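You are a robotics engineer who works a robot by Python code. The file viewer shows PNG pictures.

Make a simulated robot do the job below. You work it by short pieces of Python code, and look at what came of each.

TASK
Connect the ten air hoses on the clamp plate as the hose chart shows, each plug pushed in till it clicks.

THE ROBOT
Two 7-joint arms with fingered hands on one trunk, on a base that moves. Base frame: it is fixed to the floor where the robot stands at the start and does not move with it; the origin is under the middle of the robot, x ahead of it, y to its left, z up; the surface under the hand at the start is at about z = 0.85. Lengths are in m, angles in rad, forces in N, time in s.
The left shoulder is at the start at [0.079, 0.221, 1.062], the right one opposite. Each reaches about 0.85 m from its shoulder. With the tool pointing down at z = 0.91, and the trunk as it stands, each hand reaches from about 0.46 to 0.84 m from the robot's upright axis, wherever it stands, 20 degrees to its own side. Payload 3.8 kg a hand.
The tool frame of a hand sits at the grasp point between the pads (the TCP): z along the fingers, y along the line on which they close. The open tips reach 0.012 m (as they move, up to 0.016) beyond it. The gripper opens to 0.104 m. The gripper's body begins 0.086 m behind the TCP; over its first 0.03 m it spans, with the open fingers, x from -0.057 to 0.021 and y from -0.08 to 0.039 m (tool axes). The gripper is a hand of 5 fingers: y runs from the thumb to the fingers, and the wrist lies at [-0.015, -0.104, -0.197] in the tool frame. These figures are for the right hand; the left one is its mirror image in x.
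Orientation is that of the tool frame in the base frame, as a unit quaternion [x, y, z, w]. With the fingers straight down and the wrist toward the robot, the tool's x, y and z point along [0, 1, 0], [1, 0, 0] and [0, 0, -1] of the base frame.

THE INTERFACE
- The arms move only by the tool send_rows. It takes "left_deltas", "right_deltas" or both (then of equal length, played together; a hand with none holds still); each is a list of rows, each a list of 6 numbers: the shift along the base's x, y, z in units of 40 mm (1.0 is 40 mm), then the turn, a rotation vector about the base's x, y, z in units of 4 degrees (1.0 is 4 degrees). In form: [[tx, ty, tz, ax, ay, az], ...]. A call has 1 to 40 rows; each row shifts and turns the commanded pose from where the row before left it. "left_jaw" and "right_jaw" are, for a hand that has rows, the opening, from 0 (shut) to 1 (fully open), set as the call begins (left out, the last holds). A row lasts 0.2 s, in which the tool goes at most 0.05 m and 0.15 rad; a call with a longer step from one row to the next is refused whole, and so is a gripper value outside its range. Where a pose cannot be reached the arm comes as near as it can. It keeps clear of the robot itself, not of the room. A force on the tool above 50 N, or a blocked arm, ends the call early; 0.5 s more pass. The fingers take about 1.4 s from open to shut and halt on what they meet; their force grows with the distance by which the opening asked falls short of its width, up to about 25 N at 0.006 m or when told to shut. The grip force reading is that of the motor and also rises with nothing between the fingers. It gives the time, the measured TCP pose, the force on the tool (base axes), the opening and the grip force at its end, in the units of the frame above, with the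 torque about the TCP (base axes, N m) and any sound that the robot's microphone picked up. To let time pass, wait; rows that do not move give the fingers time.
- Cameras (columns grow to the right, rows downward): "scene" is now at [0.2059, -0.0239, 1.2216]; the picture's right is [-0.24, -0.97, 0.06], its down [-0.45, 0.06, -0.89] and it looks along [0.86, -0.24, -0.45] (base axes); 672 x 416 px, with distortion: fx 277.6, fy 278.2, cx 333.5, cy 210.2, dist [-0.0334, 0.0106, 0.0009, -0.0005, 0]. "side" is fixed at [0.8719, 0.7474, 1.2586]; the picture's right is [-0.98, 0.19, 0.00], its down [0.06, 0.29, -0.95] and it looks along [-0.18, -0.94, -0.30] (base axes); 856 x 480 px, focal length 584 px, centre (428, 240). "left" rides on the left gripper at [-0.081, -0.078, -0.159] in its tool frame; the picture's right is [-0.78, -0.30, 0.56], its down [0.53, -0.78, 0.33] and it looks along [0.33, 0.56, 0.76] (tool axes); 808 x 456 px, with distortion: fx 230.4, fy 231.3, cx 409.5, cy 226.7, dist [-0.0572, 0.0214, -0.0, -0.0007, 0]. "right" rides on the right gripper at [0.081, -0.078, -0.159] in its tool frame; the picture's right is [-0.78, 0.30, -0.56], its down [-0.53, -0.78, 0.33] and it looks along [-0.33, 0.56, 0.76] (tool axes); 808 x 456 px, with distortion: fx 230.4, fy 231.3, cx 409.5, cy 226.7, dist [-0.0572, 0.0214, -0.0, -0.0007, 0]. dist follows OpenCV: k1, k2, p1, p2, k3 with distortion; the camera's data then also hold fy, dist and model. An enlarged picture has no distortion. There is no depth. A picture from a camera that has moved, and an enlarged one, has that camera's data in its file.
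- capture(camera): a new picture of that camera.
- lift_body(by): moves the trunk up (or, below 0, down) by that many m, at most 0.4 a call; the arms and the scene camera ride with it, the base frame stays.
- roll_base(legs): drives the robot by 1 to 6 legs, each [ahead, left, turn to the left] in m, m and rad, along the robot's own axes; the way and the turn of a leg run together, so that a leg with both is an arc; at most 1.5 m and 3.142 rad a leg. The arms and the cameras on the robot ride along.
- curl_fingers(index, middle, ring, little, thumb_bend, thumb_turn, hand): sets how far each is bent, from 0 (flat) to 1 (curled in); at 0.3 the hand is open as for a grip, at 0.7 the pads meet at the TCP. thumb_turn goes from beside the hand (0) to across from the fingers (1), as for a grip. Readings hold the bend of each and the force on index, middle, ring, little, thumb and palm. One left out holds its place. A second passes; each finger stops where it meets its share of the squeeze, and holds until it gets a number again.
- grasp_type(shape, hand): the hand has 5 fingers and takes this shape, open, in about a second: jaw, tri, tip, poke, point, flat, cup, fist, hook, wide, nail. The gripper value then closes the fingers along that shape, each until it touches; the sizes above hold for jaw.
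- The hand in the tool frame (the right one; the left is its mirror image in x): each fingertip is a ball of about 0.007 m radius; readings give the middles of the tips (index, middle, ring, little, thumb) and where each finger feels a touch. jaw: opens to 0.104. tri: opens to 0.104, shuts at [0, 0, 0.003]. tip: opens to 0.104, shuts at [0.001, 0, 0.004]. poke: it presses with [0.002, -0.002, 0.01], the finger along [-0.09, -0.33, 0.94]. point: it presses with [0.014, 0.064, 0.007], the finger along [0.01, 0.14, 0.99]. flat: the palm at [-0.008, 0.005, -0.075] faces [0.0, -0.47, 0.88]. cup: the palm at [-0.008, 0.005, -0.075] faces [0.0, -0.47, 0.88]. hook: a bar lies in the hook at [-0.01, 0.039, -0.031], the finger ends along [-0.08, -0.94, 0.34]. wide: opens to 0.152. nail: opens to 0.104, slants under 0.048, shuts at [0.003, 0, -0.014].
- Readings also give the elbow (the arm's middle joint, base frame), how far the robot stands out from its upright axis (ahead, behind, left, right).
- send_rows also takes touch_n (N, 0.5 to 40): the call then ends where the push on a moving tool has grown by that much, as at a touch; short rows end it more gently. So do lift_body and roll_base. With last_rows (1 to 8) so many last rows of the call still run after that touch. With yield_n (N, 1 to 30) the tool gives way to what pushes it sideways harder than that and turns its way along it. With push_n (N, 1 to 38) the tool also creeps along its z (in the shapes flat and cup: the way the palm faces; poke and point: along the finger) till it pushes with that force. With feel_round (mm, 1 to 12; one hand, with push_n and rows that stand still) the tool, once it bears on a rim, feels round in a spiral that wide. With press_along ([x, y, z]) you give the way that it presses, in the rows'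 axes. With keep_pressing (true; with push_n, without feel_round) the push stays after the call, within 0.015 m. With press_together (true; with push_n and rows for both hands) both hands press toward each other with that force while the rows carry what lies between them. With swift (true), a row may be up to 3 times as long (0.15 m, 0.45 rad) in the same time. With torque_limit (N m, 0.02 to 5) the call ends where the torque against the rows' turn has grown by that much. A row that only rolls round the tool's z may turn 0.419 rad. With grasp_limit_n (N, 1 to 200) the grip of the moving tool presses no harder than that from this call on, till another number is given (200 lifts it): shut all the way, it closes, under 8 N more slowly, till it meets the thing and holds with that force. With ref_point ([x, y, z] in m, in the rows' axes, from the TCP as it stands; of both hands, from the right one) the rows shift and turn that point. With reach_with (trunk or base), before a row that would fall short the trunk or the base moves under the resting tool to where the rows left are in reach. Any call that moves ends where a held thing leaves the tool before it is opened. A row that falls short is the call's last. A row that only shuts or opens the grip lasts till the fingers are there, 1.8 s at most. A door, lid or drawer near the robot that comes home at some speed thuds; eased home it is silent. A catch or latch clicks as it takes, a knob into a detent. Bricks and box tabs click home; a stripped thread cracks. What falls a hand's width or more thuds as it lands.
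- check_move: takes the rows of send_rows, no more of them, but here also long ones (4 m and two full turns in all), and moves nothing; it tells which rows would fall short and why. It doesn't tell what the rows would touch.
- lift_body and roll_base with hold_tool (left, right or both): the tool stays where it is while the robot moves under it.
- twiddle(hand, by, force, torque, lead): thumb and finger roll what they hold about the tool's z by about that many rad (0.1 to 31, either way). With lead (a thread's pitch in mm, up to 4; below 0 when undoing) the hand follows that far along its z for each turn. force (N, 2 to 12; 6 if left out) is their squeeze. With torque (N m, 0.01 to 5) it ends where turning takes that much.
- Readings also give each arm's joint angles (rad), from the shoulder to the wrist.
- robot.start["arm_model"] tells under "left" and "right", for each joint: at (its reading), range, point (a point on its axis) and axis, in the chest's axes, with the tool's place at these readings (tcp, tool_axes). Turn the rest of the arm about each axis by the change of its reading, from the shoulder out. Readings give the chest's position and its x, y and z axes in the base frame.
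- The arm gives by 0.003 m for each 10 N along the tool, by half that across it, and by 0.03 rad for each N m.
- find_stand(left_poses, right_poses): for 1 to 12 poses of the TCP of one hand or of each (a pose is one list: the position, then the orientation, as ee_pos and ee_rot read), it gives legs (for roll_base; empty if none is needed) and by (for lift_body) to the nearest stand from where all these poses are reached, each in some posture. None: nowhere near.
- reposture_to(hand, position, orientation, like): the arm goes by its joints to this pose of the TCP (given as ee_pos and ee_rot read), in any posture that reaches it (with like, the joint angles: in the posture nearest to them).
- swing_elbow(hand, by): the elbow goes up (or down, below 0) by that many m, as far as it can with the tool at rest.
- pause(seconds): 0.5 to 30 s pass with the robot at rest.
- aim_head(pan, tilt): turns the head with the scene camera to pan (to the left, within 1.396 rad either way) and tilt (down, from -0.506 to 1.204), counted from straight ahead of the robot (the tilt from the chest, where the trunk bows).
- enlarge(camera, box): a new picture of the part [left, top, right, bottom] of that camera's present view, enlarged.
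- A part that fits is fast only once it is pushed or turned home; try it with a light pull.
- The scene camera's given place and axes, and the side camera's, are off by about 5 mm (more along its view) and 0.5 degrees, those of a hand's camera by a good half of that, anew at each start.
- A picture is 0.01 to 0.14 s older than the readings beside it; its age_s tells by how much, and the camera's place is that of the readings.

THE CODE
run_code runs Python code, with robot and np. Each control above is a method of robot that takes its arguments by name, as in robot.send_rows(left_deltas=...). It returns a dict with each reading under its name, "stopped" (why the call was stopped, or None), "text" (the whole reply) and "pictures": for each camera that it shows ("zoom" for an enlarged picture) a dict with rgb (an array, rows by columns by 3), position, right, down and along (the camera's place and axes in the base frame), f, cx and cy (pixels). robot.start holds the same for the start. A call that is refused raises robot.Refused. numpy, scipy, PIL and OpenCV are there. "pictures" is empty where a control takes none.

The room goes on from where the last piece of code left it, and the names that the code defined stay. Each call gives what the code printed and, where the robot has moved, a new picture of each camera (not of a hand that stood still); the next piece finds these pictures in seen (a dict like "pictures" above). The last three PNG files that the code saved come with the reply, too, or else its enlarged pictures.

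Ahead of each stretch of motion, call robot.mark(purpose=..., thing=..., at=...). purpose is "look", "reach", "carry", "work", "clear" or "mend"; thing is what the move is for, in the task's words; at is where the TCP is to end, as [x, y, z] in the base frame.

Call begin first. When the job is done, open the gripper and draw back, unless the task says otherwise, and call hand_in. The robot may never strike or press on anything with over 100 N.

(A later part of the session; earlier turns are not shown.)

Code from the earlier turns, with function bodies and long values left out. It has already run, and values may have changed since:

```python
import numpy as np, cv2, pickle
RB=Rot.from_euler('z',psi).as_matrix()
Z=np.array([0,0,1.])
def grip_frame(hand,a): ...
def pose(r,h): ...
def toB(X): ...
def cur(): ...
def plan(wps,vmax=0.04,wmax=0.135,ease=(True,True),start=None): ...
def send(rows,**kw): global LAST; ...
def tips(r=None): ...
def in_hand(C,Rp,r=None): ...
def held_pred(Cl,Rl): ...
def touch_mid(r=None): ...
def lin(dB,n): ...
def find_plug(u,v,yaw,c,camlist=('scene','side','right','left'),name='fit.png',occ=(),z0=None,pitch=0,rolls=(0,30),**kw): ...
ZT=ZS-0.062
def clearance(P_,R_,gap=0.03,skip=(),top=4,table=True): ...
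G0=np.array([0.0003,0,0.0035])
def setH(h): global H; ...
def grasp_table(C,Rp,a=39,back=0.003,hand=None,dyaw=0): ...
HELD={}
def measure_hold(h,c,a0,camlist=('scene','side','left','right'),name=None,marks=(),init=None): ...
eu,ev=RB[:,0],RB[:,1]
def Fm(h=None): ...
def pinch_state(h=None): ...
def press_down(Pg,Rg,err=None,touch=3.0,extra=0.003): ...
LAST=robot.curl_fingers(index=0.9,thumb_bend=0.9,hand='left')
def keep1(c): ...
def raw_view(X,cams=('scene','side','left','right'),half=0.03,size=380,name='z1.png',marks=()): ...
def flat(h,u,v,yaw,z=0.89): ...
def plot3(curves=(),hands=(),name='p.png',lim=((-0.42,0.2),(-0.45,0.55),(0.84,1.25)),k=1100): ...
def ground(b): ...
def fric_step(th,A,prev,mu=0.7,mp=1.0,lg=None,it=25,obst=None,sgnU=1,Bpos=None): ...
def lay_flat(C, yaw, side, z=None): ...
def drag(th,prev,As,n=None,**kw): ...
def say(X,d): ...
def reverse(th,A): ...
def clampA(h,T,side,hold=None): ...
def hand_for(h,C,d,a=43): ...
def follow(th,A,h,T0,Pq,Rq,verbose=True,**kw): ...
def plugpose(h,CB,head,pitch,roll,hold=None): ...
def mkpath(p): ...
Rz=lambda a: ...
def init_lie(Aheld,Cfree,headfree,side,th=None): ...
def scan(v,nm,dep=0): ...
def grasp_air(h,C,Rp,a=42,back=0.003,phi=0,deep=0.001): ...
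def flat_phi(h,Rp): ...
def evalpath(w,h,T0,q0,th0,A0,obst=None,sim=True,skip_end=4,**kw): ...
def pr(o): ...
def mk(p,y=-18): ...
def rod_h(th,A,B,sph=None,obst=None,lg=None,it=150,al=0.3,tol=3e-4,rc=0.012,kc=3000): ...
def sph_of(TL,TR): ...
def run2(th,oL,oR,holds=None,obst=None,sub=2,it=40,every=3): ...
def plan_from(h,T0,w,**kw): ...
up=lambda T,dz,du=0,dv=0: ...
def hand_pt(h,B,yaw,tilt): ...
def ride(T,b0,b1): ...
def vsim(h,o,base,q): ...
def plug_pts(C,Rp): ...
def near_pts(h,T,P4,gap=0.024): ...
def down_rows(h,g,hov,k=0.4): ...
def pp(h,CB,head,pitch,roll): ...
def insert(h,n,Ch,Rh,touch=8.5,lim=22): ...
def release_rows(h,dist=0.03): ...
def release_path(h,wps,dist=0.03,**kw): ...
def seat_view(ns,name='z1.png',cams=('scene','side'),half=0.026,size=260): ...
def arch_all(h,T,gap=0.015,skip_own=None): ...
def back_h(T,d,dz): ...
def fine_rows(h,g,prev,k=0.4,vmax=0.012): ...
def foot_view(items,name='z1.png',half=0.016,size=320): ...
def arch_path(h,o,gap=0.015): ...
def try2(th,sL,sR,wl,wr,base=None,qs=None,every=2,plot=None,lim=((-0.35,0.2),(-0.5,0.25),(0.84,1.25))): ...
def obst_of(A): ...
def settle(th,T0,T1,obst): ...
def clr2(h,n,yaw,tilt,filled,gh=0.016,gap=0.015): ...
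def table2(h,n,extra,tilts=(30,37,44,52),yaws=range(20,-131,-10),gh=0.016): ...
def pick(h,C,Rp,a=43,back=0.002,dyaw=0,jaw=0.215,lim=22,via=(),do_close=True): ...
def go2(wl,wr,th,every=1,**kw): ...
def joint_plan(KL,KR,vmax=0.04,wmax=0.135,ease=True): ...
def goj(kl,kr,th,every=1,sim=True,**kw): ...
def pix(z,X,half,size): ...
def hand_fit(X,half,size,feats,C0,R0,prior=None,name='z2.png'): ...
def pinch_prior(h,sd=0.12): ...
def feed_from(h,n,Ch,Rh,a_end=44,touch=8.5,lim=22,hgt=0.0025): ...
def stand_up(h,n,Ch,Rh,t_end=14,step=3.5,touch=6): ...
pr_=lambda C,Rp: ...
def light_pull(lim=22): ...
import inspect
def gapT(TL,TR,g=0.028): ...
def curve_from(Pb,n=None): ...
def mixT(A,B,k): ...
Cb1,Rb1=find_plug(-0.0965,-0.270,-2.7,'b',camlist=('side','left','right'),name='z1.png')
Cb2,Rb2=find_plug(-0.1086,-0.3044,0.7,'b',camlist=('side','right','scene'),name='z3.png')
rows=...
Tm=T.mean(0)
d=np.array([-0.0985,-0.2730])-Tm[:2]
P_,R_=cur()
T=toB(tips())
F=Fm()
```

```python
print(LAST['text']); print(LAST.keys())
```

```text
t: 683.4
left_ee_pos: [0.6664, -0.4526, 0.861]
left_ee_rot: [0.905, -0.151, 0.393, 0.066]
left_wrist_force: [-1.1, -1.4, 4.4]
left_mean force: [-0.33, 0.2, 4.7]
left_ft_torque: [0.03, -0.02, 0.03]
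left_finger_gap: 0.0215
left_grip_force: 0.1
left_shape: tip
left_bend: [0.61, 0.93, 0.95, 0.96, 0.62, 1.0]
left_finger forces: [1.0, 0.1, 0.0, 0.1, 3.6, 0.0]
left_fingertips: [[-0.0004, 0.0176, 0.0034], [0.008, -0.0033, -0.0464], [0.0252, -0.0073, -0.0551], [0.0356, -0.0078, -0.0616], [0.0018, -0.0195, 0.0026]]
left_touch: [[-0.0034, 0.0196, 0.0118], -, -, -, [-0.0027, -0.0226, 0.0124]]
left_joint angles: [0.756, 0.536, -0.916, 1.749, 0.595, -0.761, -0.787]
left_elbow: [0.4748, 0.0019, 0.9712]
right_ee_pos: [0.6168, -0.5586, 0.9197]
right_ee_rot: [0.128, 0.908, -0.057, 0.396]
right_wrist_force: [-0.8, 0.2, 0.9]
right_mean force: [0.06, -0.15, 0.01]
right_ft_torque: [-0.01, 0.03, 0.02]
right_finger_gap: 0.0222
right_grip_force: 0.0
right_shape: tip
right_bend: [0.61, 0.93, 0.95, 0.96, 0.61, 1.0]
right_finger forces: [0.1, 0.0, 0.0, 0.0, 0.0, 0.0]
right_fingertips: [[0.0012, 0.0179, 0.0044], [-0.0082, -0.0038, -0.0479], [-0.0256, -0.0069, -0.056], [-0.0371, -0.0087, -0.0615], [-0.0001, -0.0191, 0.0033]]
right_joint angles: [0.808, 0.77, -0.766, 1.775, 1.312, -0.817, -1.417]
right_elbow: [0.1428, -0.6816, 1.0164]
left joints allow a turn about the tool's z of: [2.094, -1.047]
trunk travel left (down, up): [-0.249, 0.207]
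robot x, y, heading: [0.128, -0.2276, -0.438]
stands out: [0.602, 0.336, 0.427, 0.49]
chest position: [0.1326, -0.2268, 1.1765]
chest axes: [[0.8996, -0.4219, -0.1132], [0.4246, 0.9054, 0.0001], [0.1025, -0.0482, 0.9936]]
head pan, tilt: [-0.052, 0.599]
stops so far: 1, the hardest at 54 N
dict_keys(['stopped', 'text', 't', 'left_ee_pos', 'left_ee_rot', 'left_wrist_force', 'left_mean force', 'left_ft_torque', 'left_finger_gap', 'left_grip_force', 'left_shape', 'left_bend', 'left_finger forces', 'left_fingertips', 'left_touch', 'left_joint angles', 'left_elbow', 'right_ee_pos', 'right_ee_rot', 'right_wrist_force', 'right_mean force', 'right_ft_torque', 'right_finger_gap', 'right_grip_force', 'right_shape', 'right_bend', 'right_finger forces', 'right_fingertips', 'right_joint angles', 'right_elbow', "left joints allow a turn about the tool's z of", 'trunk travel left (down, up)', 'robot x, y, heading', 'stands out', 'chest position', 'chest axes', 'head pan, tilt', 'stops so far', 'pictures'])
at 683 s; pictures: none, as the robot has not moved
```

```python
setH('left'); P_,R_=cur()
for i in (0,4): print(toB(P_+R_@np.array(LAST['left_touch'][i])).round(4),toB(P_+R_@np.array(LAST['left_fingertips'][i])).round(4))
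print(ZT)
```

```text
[-0.0963 -0.2939  0.8505] [-0.1003 -0.2917  0.8584]
[-0.0934 -0.2518  0.8505] [-0.0977 -0.2547  0.8605]
0.8487761411819321
at 683 s; pictures: none, as the robot has not moved
```

```python
setH('left'); r=send(lin([0,0,0.0004],1)+[[0]*6]*6,jaw=0.0,grasp_limit_n=22); pinch_state(); print(toB(tips()).round(4),LAST['left_grip_force'],LAST['left_touch'])
raw_view(Cb1,cams=('side','left','right'),half=0.04,size=460)
```

```text
t 684.9 stop: None | tcpB [-0.1016 -0.2743  0.8612] F [-0.4 -0.7  4.6] gap 0.0224 ff [0.4, 0.0, 0.0, 0.1, 4.4, 0.1] q [ 0.76  0.54 -0.92  1.75  0.6  -0.76 -0.79] []
   left pinch: tips dx -0.0004 dy 0.0366 dz 0.0006 force 0.4 4.4
[[-0.1002 -0.292   0.8586]
 [-0.0986 -0.2554  0.8593]] 0.0 [[-0.0033, 0.0196, 0.0119], None, None, None, [-0.0031, -0.0222, 0.0115]]
at 687 s; pictures: scene, side, z1.png
```

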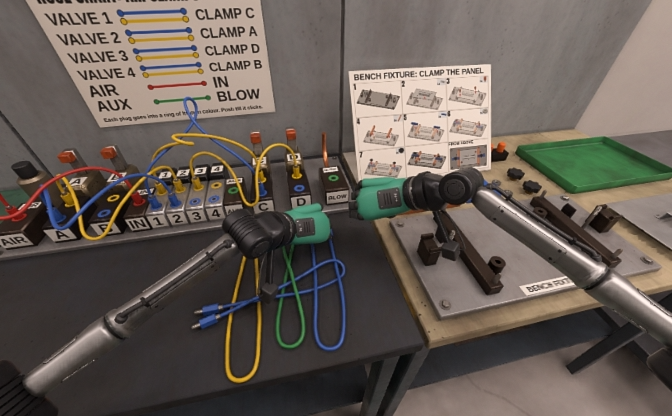

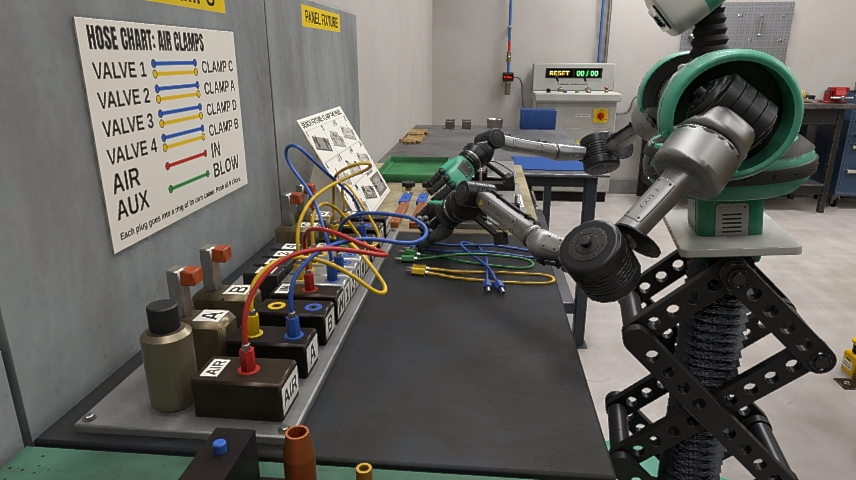

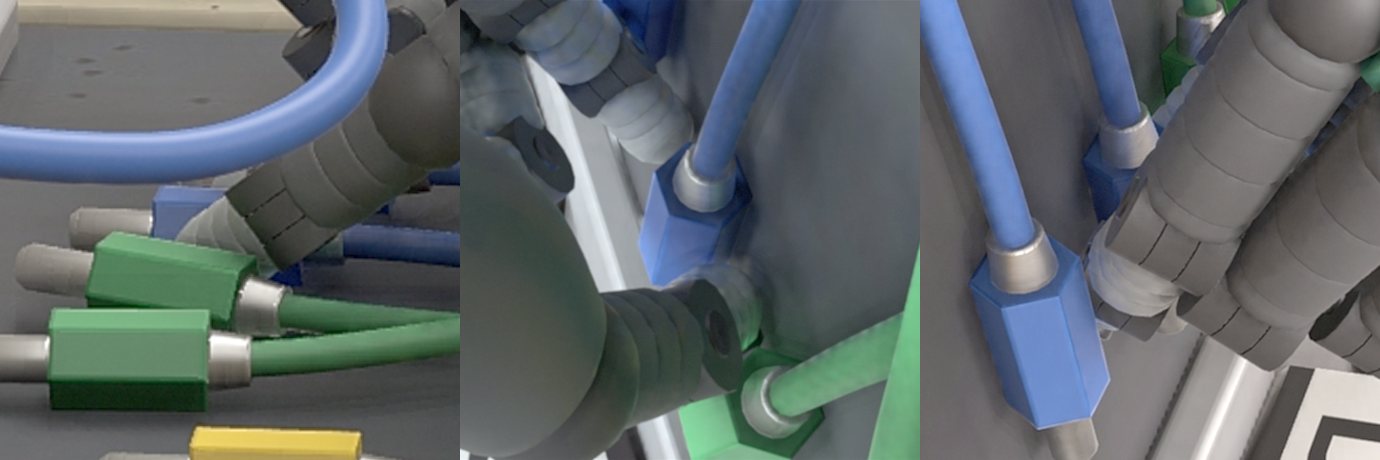

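```python
setH('left'); r=send(lin([0,0.0005,0.003],1)+[[0]*6]*2,jaw=0.25); pinch_state(); print(toB(tips()).round(4),LAST.get('left_touch'))
r=send(lin([0,0,-0.0032],2),jaw=0.19); pinch_state(); print(toB(tips()).round(4),LAST.get('left_touch'))
```

```text
t 689.2 stop: None | tcpB [-0.0998 -0.2717  0.8619] F [ 0.2 -0.8  2.1] gap 0.0277 ff [0.0, 0.1, 0.0, 0.0, 2.3, 0.0] q [ 0.76  0.54 -0.92  1.75  0.6  -0.76 -0.79] []
   left pinch: tips dx 0.0031 dy 0.0419 dz 0.0011 force 0.0 2.3
[[-0.0977 -0.2916  0.8596]
 [-0.0985 -0.2496  0.858 ]] [None, None, None, None, [-0.0049, -0.0264, 0.0117]]
t 690.1 stop: None | tcpB [-0.1009 -0.2719  0.8598] F [-0.8  0.1  3.6] gap 0.019 ff [5.5, 0.0, 0.1, 0.0, 4.8, 0.1] q [ 0.76  0.54 -0.92  1.75  0.6  -0.76 -0.79] []
   left pinch: tips dx -0.0020 dy 0.0270 dz 0.0008 force 5.5 4.8
[[-0.1002 -0.285   0.8564]
 [-0.0981 -0.2581  0.8583]] [[-0.002, 0.0093, 0.0053], None, None, None, [-0.0008, -0.0096, 0.0026]]
at 690 s; pictures: scene, left, side
```

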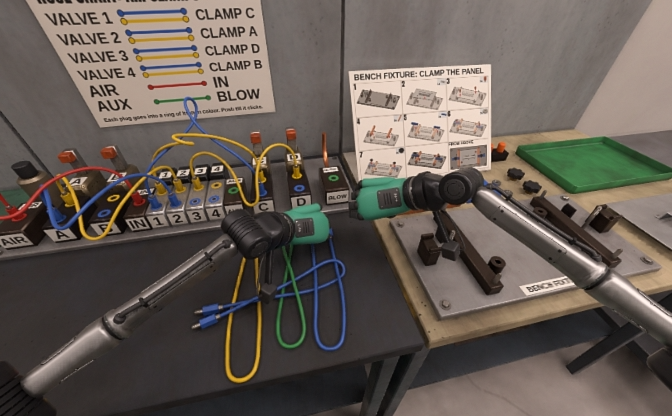

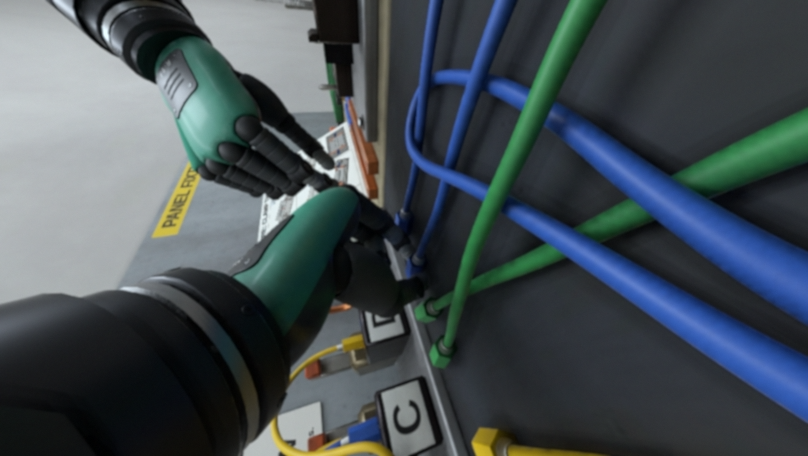

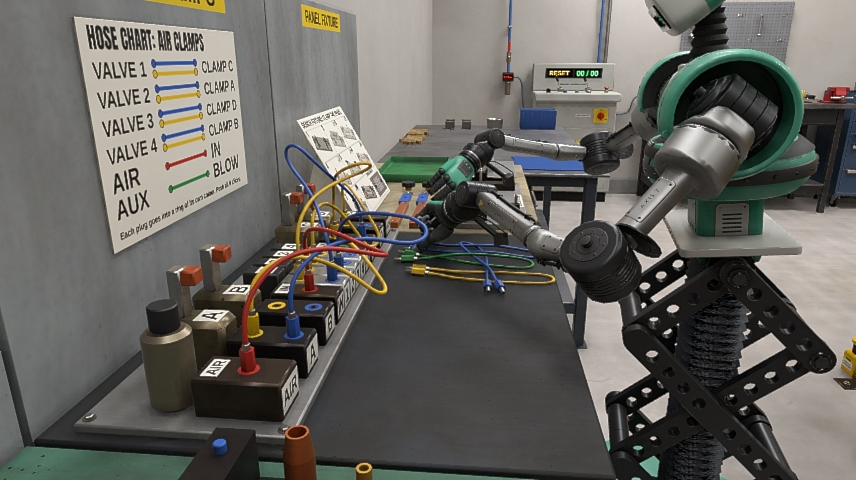

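```python
setH('left'); r=send([[0]*6]*4,jaw=0.0,grasp_limit_n=22); pinch_state(); print(toB(tips()).round(4),LAST['left_grip_force'],LAST['left_touch'])
raw_view(Cb1,cams=('side','left','right'),half=0.04,size=460)
```

```text
t 691.3 stop: None | tcpB [-0.1009 -0.2724  0.86  ] F [-0.   0.7  4.2] gap 0.0162 ff [16.5, 0.1, 0.0, 0.0, 17.5, 0.0] q [ 0.76  0.54 -0.92  1.75  0.6  -0.76 -0.79] []
   left pinch: tips dx -0.0010 dy 0.0245 dz 0.0004 force 16.5 17.5
[[-0.1004 -0.2852  0.8577]
 [-0.0988 -0.2607  0.8587]] 22.2 [[-0.0021, 0.0092, 0.0031], None, None, None, [-0.0008, -0.0074, 0.0027]]
at 691 s; pictures: scene, side, z1.png
```

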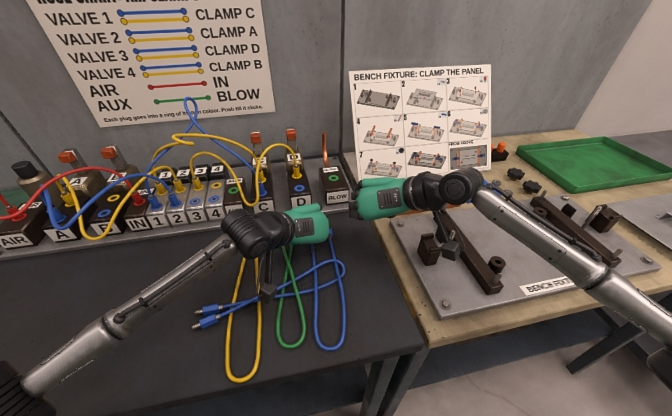

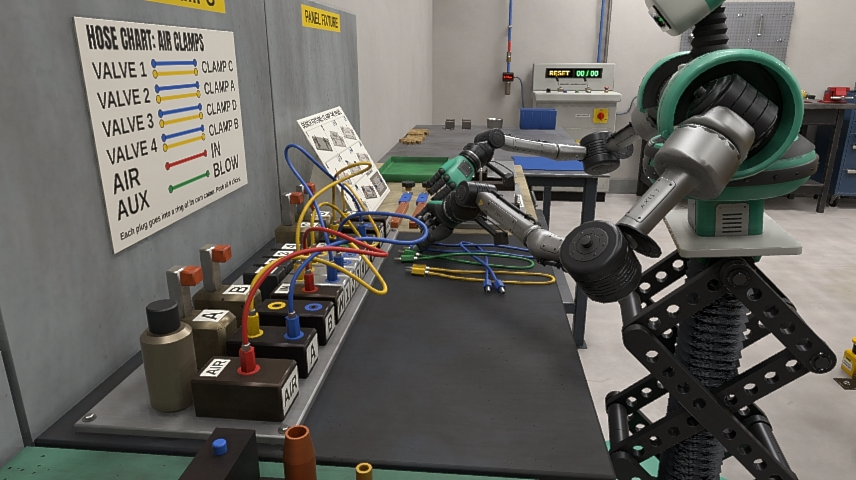

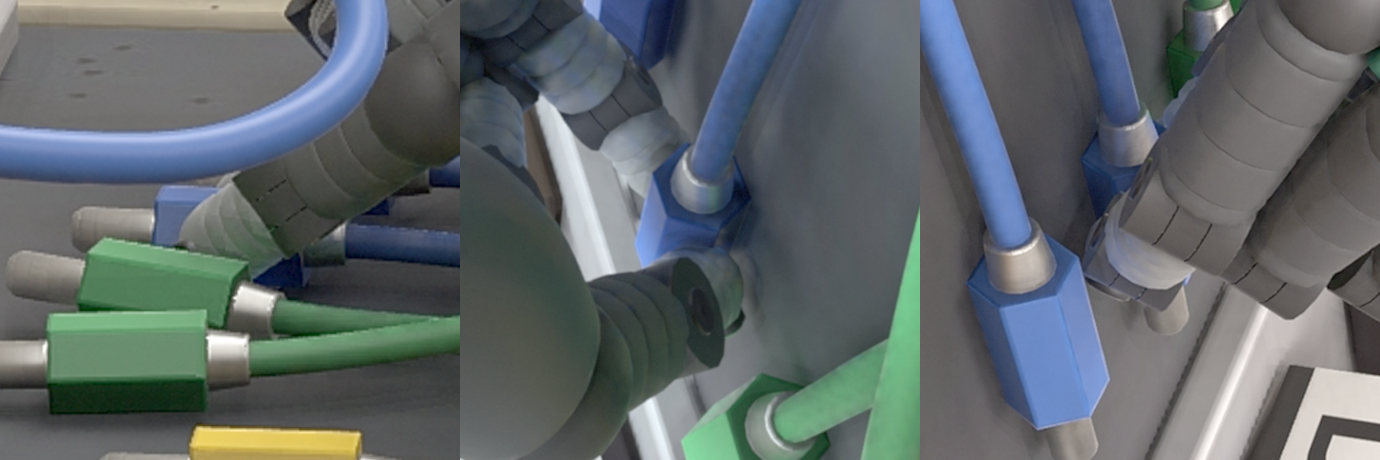

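```python
setH('left'); HELD['left']=in_hand(Cb1,Rb1)
w=[pp('left',[-0.098,-0.266,0.885],0,-6,0),pp('left',[-0.102,-0.200,0.905],8,-13,0)]
rows,Pq,Rq=plan(w,vmax=0.025); print(arch_path('left',(rows,Pq,Rq)),gapT(w[-1],grasp_table(Cb2,Rb2,a=43,back=0.002,hand='right')))
robot.mark(purpose='carry',thing='blue air hose for valve 3 to clamp D',at=[float(x) for x in w[-1][0]])
send(rows+[[0]*6],jaw=0.0,grasp_limit_n=22); pinch_state()
Cb2,Rb2=find_plug(-0.111,-0.3069,1,'b',camlist=('side','right','scene'),name='z3.png')
```

```text
{} (0.008, 'idx2', 'midE')
t 692.5 stop: stopped in row 4 (left hand): the held thing left the tool; the commanded pose is now the measured one | tcpB [-0.1016 -0.2626  0.8872] F [-0.4  0.4 -0.7] gap 0.0004 ff [0.1, 0.0, 0.0, 0.0, 0.0, 0.0] q [ 0.71  0.57 -0.88  1.86  0.43 -0.77 -0.72] []
   left pinch: tips dx -0.0017 dy 0.0145 dz 0.0026 force 0.1 0.0
plug [-0.1079 -0.3118  0.8561] yaw -2.7 pitch -1.4 roll 3.2 [48, 66, 44] [ 0.  -0.4 -0.4 -0.2  0.  -0.1] 0.56
at 692 s; pictures: scene, left, side, z3.png
```

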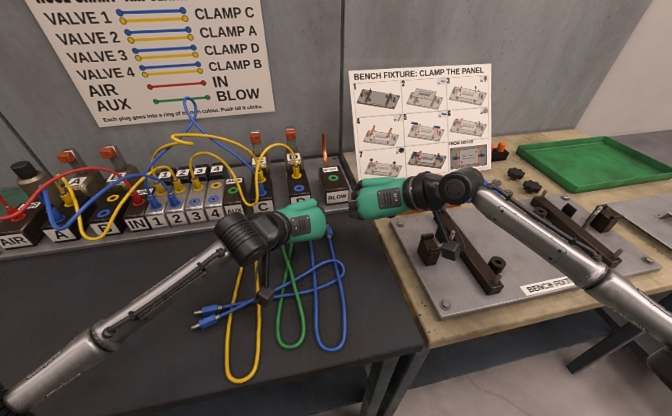

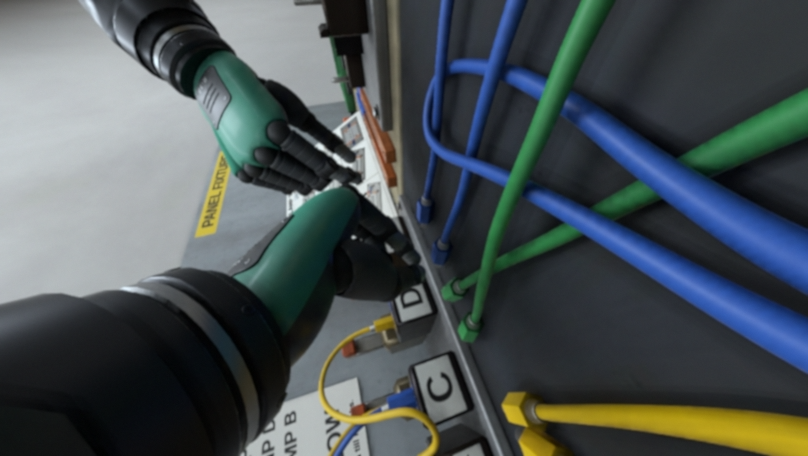

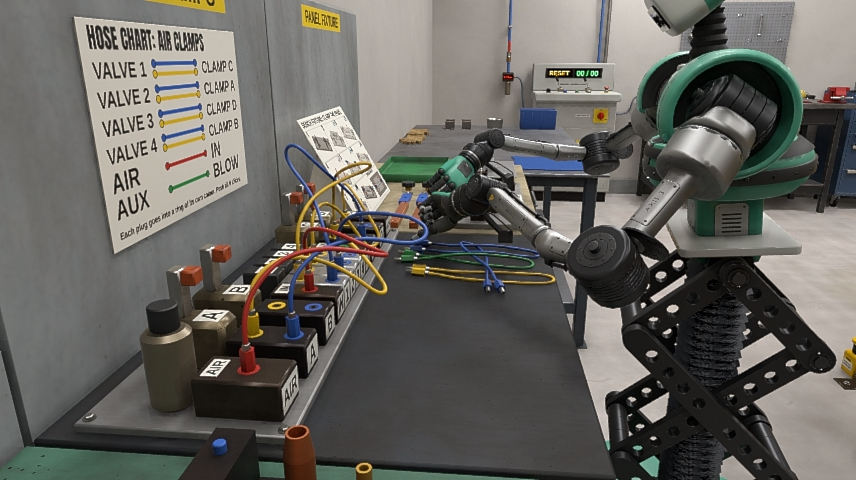

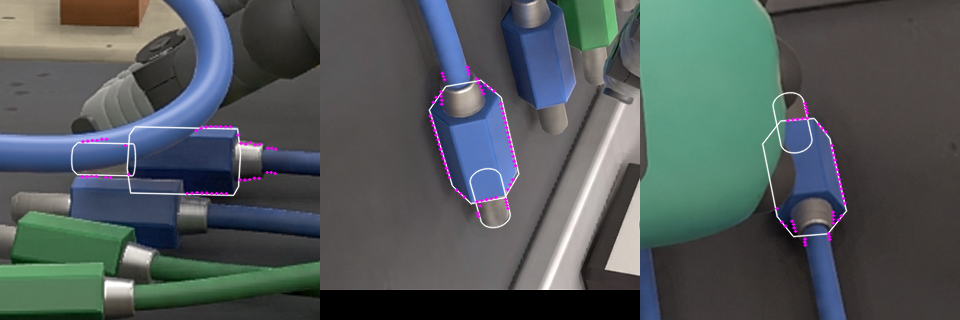

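```python
Cb1,Rb1=find_plug(-0.094,-0.276,-2,'b',camlist=('side','left','right'),name='z1.png')
Cg2,Rg2=find_plug(-0.089,-0.240,-13,'g',camlist=('side','left'),name='z2.png')
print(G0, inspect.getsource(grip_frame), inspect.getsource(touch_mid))
```

```text
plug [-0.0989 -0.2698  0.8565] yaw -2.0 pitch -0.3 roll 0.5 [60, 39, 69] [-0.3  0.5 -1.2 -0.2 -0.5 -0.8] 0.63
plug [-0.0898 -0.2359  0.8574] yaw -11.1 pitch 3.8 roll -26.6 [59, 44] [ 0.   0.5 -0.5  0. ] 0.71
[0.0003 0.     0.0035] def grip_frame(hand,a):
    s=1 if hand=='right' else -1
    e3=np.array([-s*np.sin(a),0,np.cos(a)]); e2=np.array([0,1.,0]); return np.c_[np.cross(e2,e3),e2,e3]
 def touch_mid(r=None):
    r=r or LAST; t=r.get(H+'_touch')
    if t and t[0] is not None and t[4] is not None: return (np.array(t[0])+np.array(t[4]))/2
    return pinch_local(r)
at 692 s; pictures: z1.png, z2.png
```

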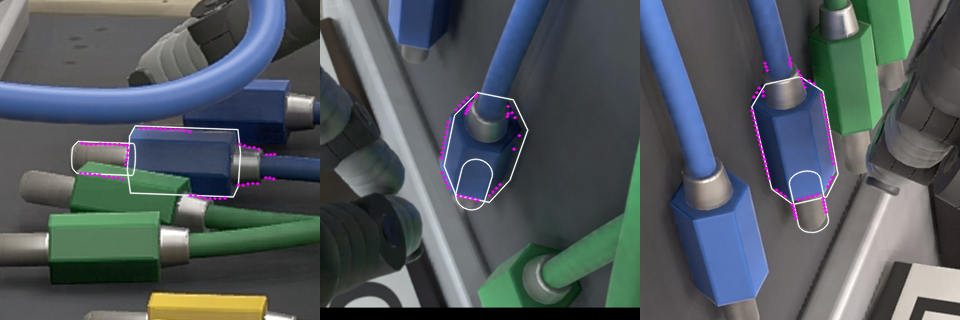

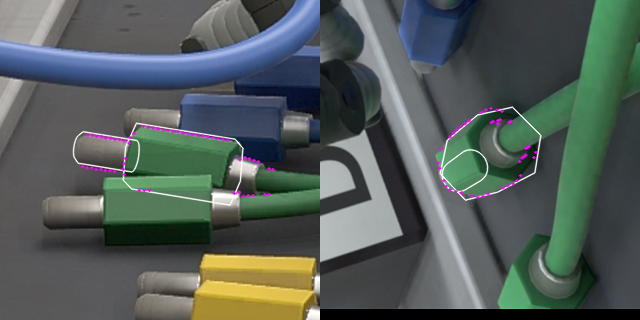

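```python
def pick2(h,C,Rp,a=41,back=0.002,jaw=0.215,via=(),press=7,lim=22,dyaw=0):
    setH(h); g=grasp_table(C,Rp,a=a,back=back,hand=h,dyaw=dyaw); hv=up(g,0.012)
    rows,Pq,Rq=plan(list(via)+[hv],vmax=0.03); send(rows+[[0]*6]*(1 if len(rows)>2 else 2),jaw=jaw)
    if LAST['stopped']: return g,False
    err=cur()[0]-hv[0]; print('  hover err',(err@RB).round(4))
    e,T=press_down(g[0]-Z*0.0005,g[1],err,touch=5.5,extra=0.005)
    ok=abs(e[1])<0.003 and abs(e[0])<0.003 and T[:,2].max()<ZT+0.0118
    if ok:
        F=Fm(); r=send(lin([-0.6*e[0],-0.6*e[1],-max(0.0008,(press-F[2])/2000)],1)+[[0]*6]*6,jaw=0.0,grasp_limit_n=lim); pinch_state(); print('  tips',toB(tips()).round(4).tolist(),LAST.get(h+'_touch'))
    return g,ok
robot.mark(purpose='mend',thing='blue air hose for valve 3 to clamp D',at=[float(x) for x in grasp_table(Cb1,Rb1,a=41,back=0.002,hand='left')[0]])
g,ok=pick2('left',Cb1,Rb1); print(ok)
raw_view(Cb1,cams=('side','left','right'),half=0.03,size=460)
```

```text
t 693.5 stop: None | tcpB [-0.1037 -0.269   0.871 ] F [ 0.1 -0.3 -0.3] gap 0.018 ff [0.0, 0.0, 0.0, 0.0, 0.1, 0.1] q [ 0.74  0.56 -0.9   1.81  0.54 -0.78 -0.75] []
  hover err [-0.0003  0.0007 -0.001 ]
t 695.3 stop: stopped in row 7 (left hand): the force on the tool changed by as much as was asked; the commanded pose now lies on the row's line, as far along as the tool got | tcpB [-0.1039 -0.2701  0.8607] F [0.4 0.1 0.6] gap 0.0256 ff [0.2, 0.0, 0.0, 0.0, 0.8, 0.0] q [ 0.72  0.55 -0.91  1.78  0.52 -0.74 -0.75] []
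  off [-0.0005 -0.0004  0.0012] tips [[-0.1026, -0.2895, 0.8588], [-0.0999, -0.2513, 0.8598]]
t 697.2 stop: None | tcpB [-0.1034 -0.2703  0.8595] F [-0.6 -0.7  7. ] gap 0.0122 ff [24.2, 0.0, 0.0, 0.0, 18.8, 0.1] q [ 0.72  0.55 -0.91  1.78  0.51 -0.73 -0.75] []
   left pinch: tips dx -0.0018 dy 0.0257 dz 0.0019 force 24.2 18.8
  tips [[-0.101, -0.2854, 0.8569], [-0.1004, -0.2597, 0.8593]] [[-0.0009, 0.012, 0.0058], None, None, None, [0.0007, -0.0061, 0.0037]]
True
at 697 s; pictures: scene, left, side, z1.png
```

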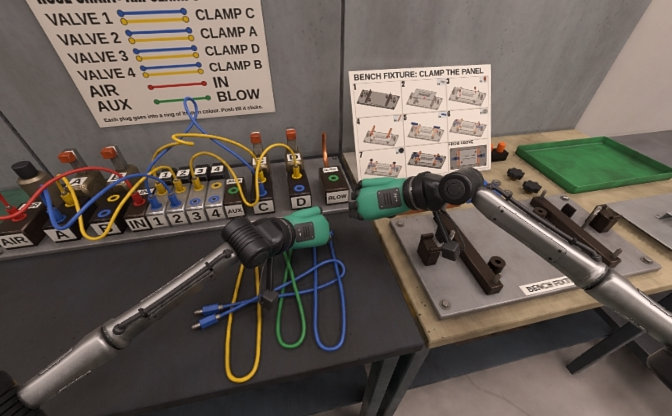

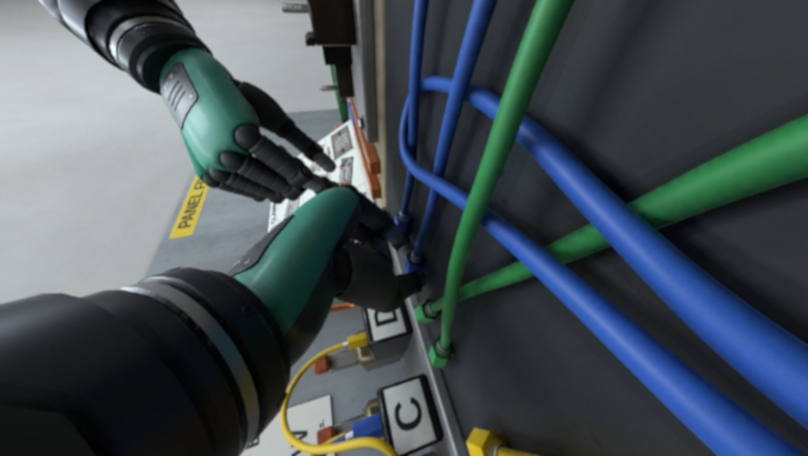

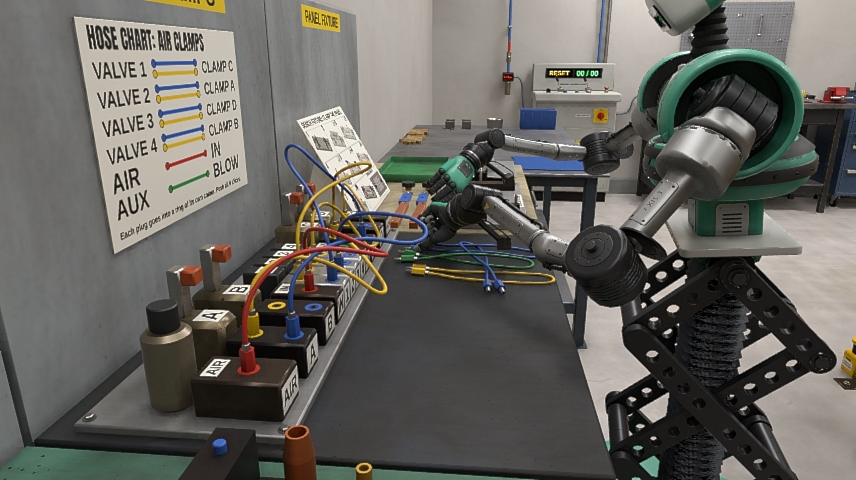

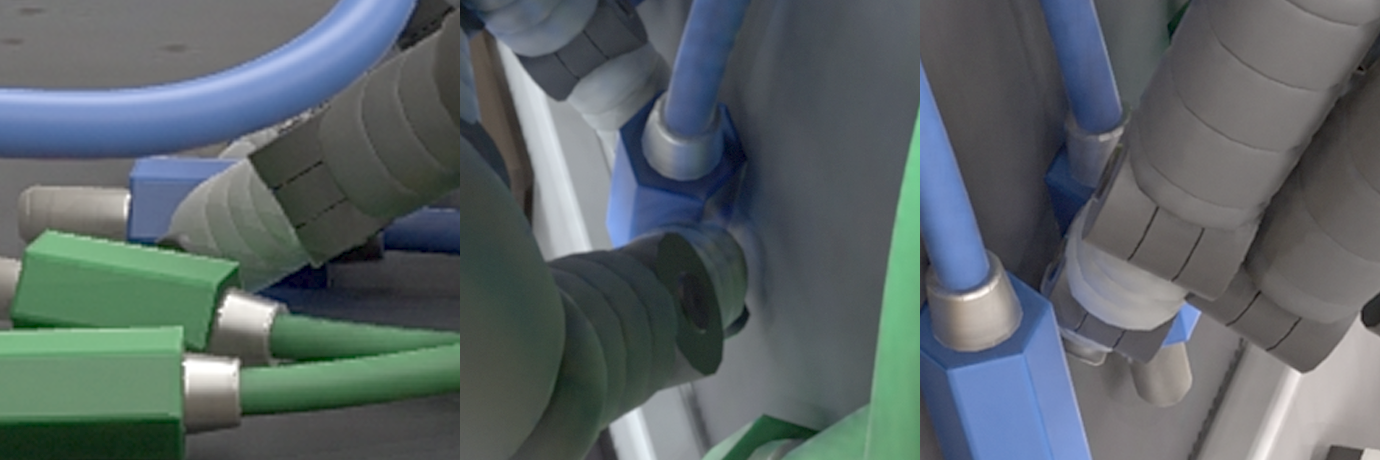

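```python
setH('left'); HELD['left']=in_hand(Cb1+ev*-0.001,Rb1)
w=[pp('left',[-0.099,-0.270,0.866],-2,-2,0),pp('left',[-0.100,-0.256,0.892],0,-8,0),pp('left',[-0.100,-0.190,0.910],6,-14,0)]
rows,Pq,Rq=plan(w,vmax=0.018); print(arch_path('left',(rows,Pq,Rq)),gapT(w[-1],grasp_table(Cb2,Rb2,a=42,back=0.002,hand='right')))
robot.mark(purpose='carry',thing='blue air hose for valve 3 to clamp D',at=[float(x) for x in w[-1][0]])
send(rows+[[0]*6],jaw=0.0,grasp_limit_n=22); pinch_state()
Cb2,Rb2=find_plug(-0.108,-0.3118,-2,'b',camlist=('side','right','scene'),name='z3.png')
```

```text
{} (0.019, 'idx2', 'midE')
t 699.2 stop: None | tcpB [-0.1044 -0.189   0.9085] F [ 0.5 -0.7 -0.4] gap 0.0134 ff [8.5, 0.0, 0.0, 0.0, 8.2, 0.1] q [ 0.51  0.72 -0.75  2.04  0.16 -0.71 -0.59] []
   left pinch: tips dx 0.0002 dy 0.0253 dz -0.0001 force 8.5 8.2
plug [-0.096  -0.3125  0.856 ] yaw -3.0 pitch -1.5 roll 2.4 [29, 63, 66] [ 0.1 -0.3 -0.2 -0.  -0.1 -0.1] 0.43
at 701 s; pictures: scene, left, side, z3.png
```

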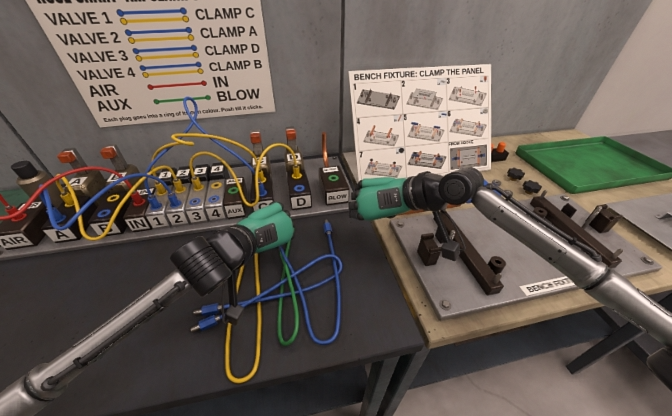

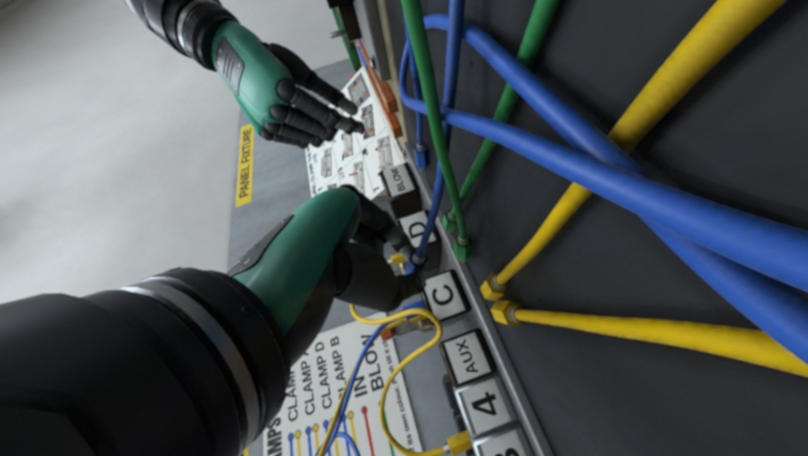

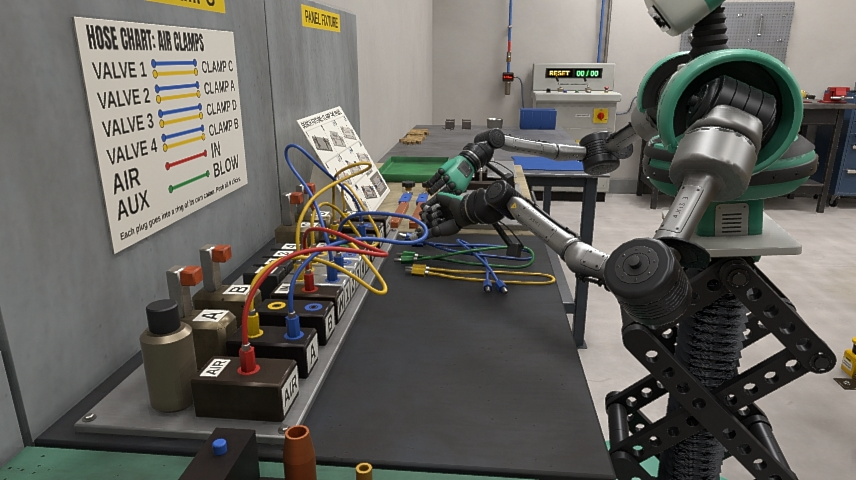

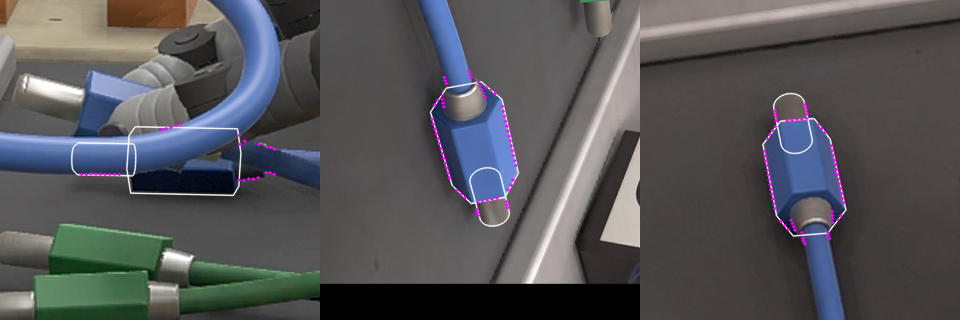

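```python
gR=grasp_table(Cb2,Rb2,a=42,back=0.002,hand='right'); print(gapT(pose(LAST,'left'),gR), clearance(*gR,0.02,top=3) if not setH('right') else '')
robot.mark(purpose='reach',thing='blue air hose for valve 3 to clamp D',at=[float(x) for x in gR[0]])
g,ok=pick2('right',Cb2,Rb2,a=42,via=[up(gR,0.04,0,-0.02)],press=6); print(ok); pinch_state('left'); print(LAST['left_grip_force'],LAST['left_touch'])
raw_view(Cb2,cams=('scene','side','left','right'),half=0.03,size=380)
```

```text
(0.022, 'idx2', 'midE') [(0.0014, 'table', 'idxT'), (0.0113, 'table', 'th1'), (0.0512, 'plate', 'idxT')]
t 702.8 stop: None | tcpB [-0.1012 -0.3106  0.8746] F [0.2 0.7 0.3] gap 0.0222 ff [0.0, 0.1, 0.1, 0.0, 0.0, 0.0] q [ 0.79  0.56 -0.88  1.69  0.97 -0.73 -1.2 ] []
  hover err [-0.0008  0.0016  0.0021]
t 704.6 stop: stopped in row 6 (right hand): the force on the tool changed by as much as was asked; the commanded pose now lies on the row's line, as far along as the tool got | tcpB [-0.1011 -0.3126  0.8609] F [ 0.8 -0.6  0.4] gap 0.0227 ff [1.0, 0.1, 0.0, 0.0, 0.5, 0.1] q [ 0.78  0.55 -0.89  1.66  0.97 -0.7  -1.23] []
  off [-0.0008 -0.0003  0.0009] tips [[-0.0973, -0.2948, 0.8578], [-0.0996, -0.3318, 0.8588]]
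t 706.6 stop: None | tcpB [-0.0986 -0.3123  0.8603] F [-0.   1.9  5.8] gap 0.0084 ff [23.8, 0.0, 0.0, 0.1, 19.1, 0.1] q [ 0.78  0.55 -0.89  1.66  0.98 -0.69 -1.24] []
   right pinch: tips dx 0.0032 dy 0.0211 dz 0.0033 force 23.8 19.1
  tips [[-0.0953, -0.3012, 0.8564], [-0.0968, -0.3223, 0.8608]] [[0.001, 0.0078, 0.0058], None, None, None, [-0.0005, -0.0082, 0.0014]]
True
   left pinch: tips dx -0.0010 dy 0.0237 dz 0.0007 force 8.6 8.4
10.1 [[-0.0001, 0.0083, 0.0034], None, None, None, [0.0001, -0.0057, 0.0023]]
at 708 s; pictures: scene, right, side, z1.png
```

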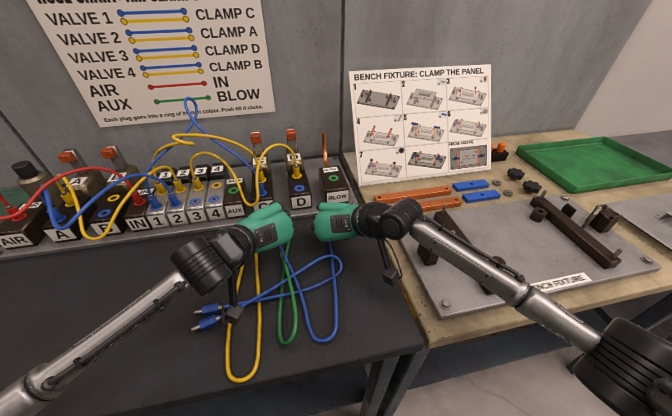

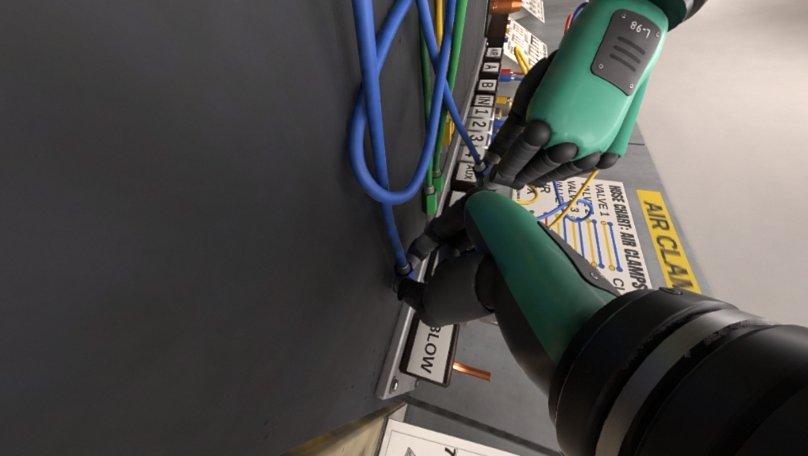

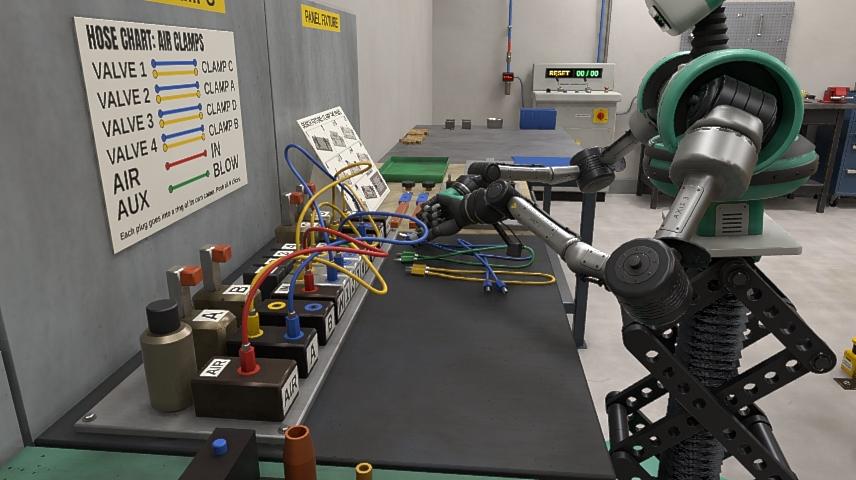

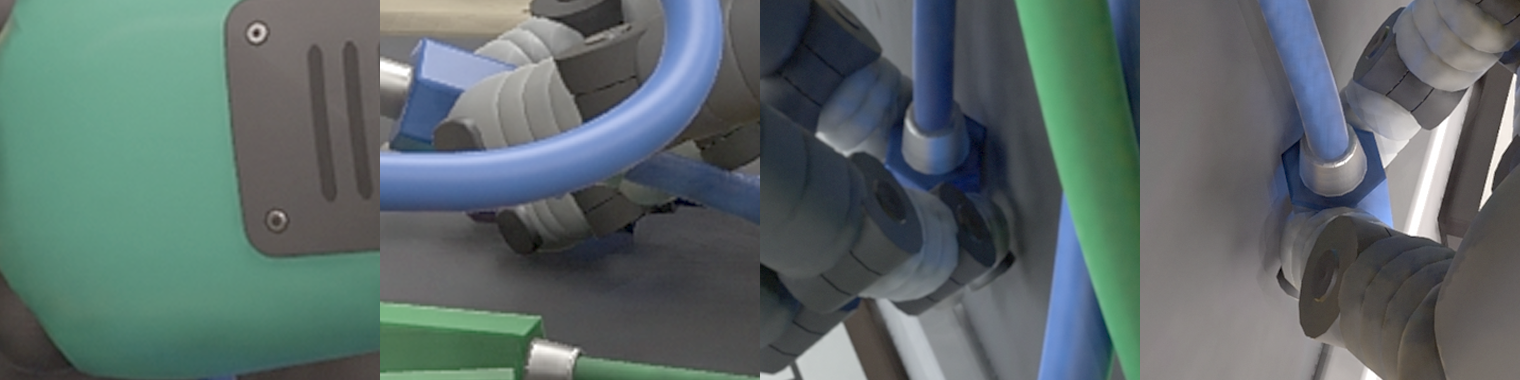

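```python
setH('left'); Ch,Rh=measure_hold('left','b',41,camlist=('scene','side','left','right'),init=held_pred(*HELD['left']))
raw_view(Ch,cams=('side','left','right'),half=0.025,size=460)
```

```text
held: Cl [-0.0013  0.0025  0.0064] a -44.7 side -3.5 axisB [0.9377 0.1552 0.3107] tipB [-0.0734 -0.1876  0.9144] grip at -0.0016 [3, 39, 34, 25] [-0.1  0.  -0.2  0.5 -0.3 -0.3  0.2 -0. ] 0.55
at 708 s; pictures: left.png, z1.png
```

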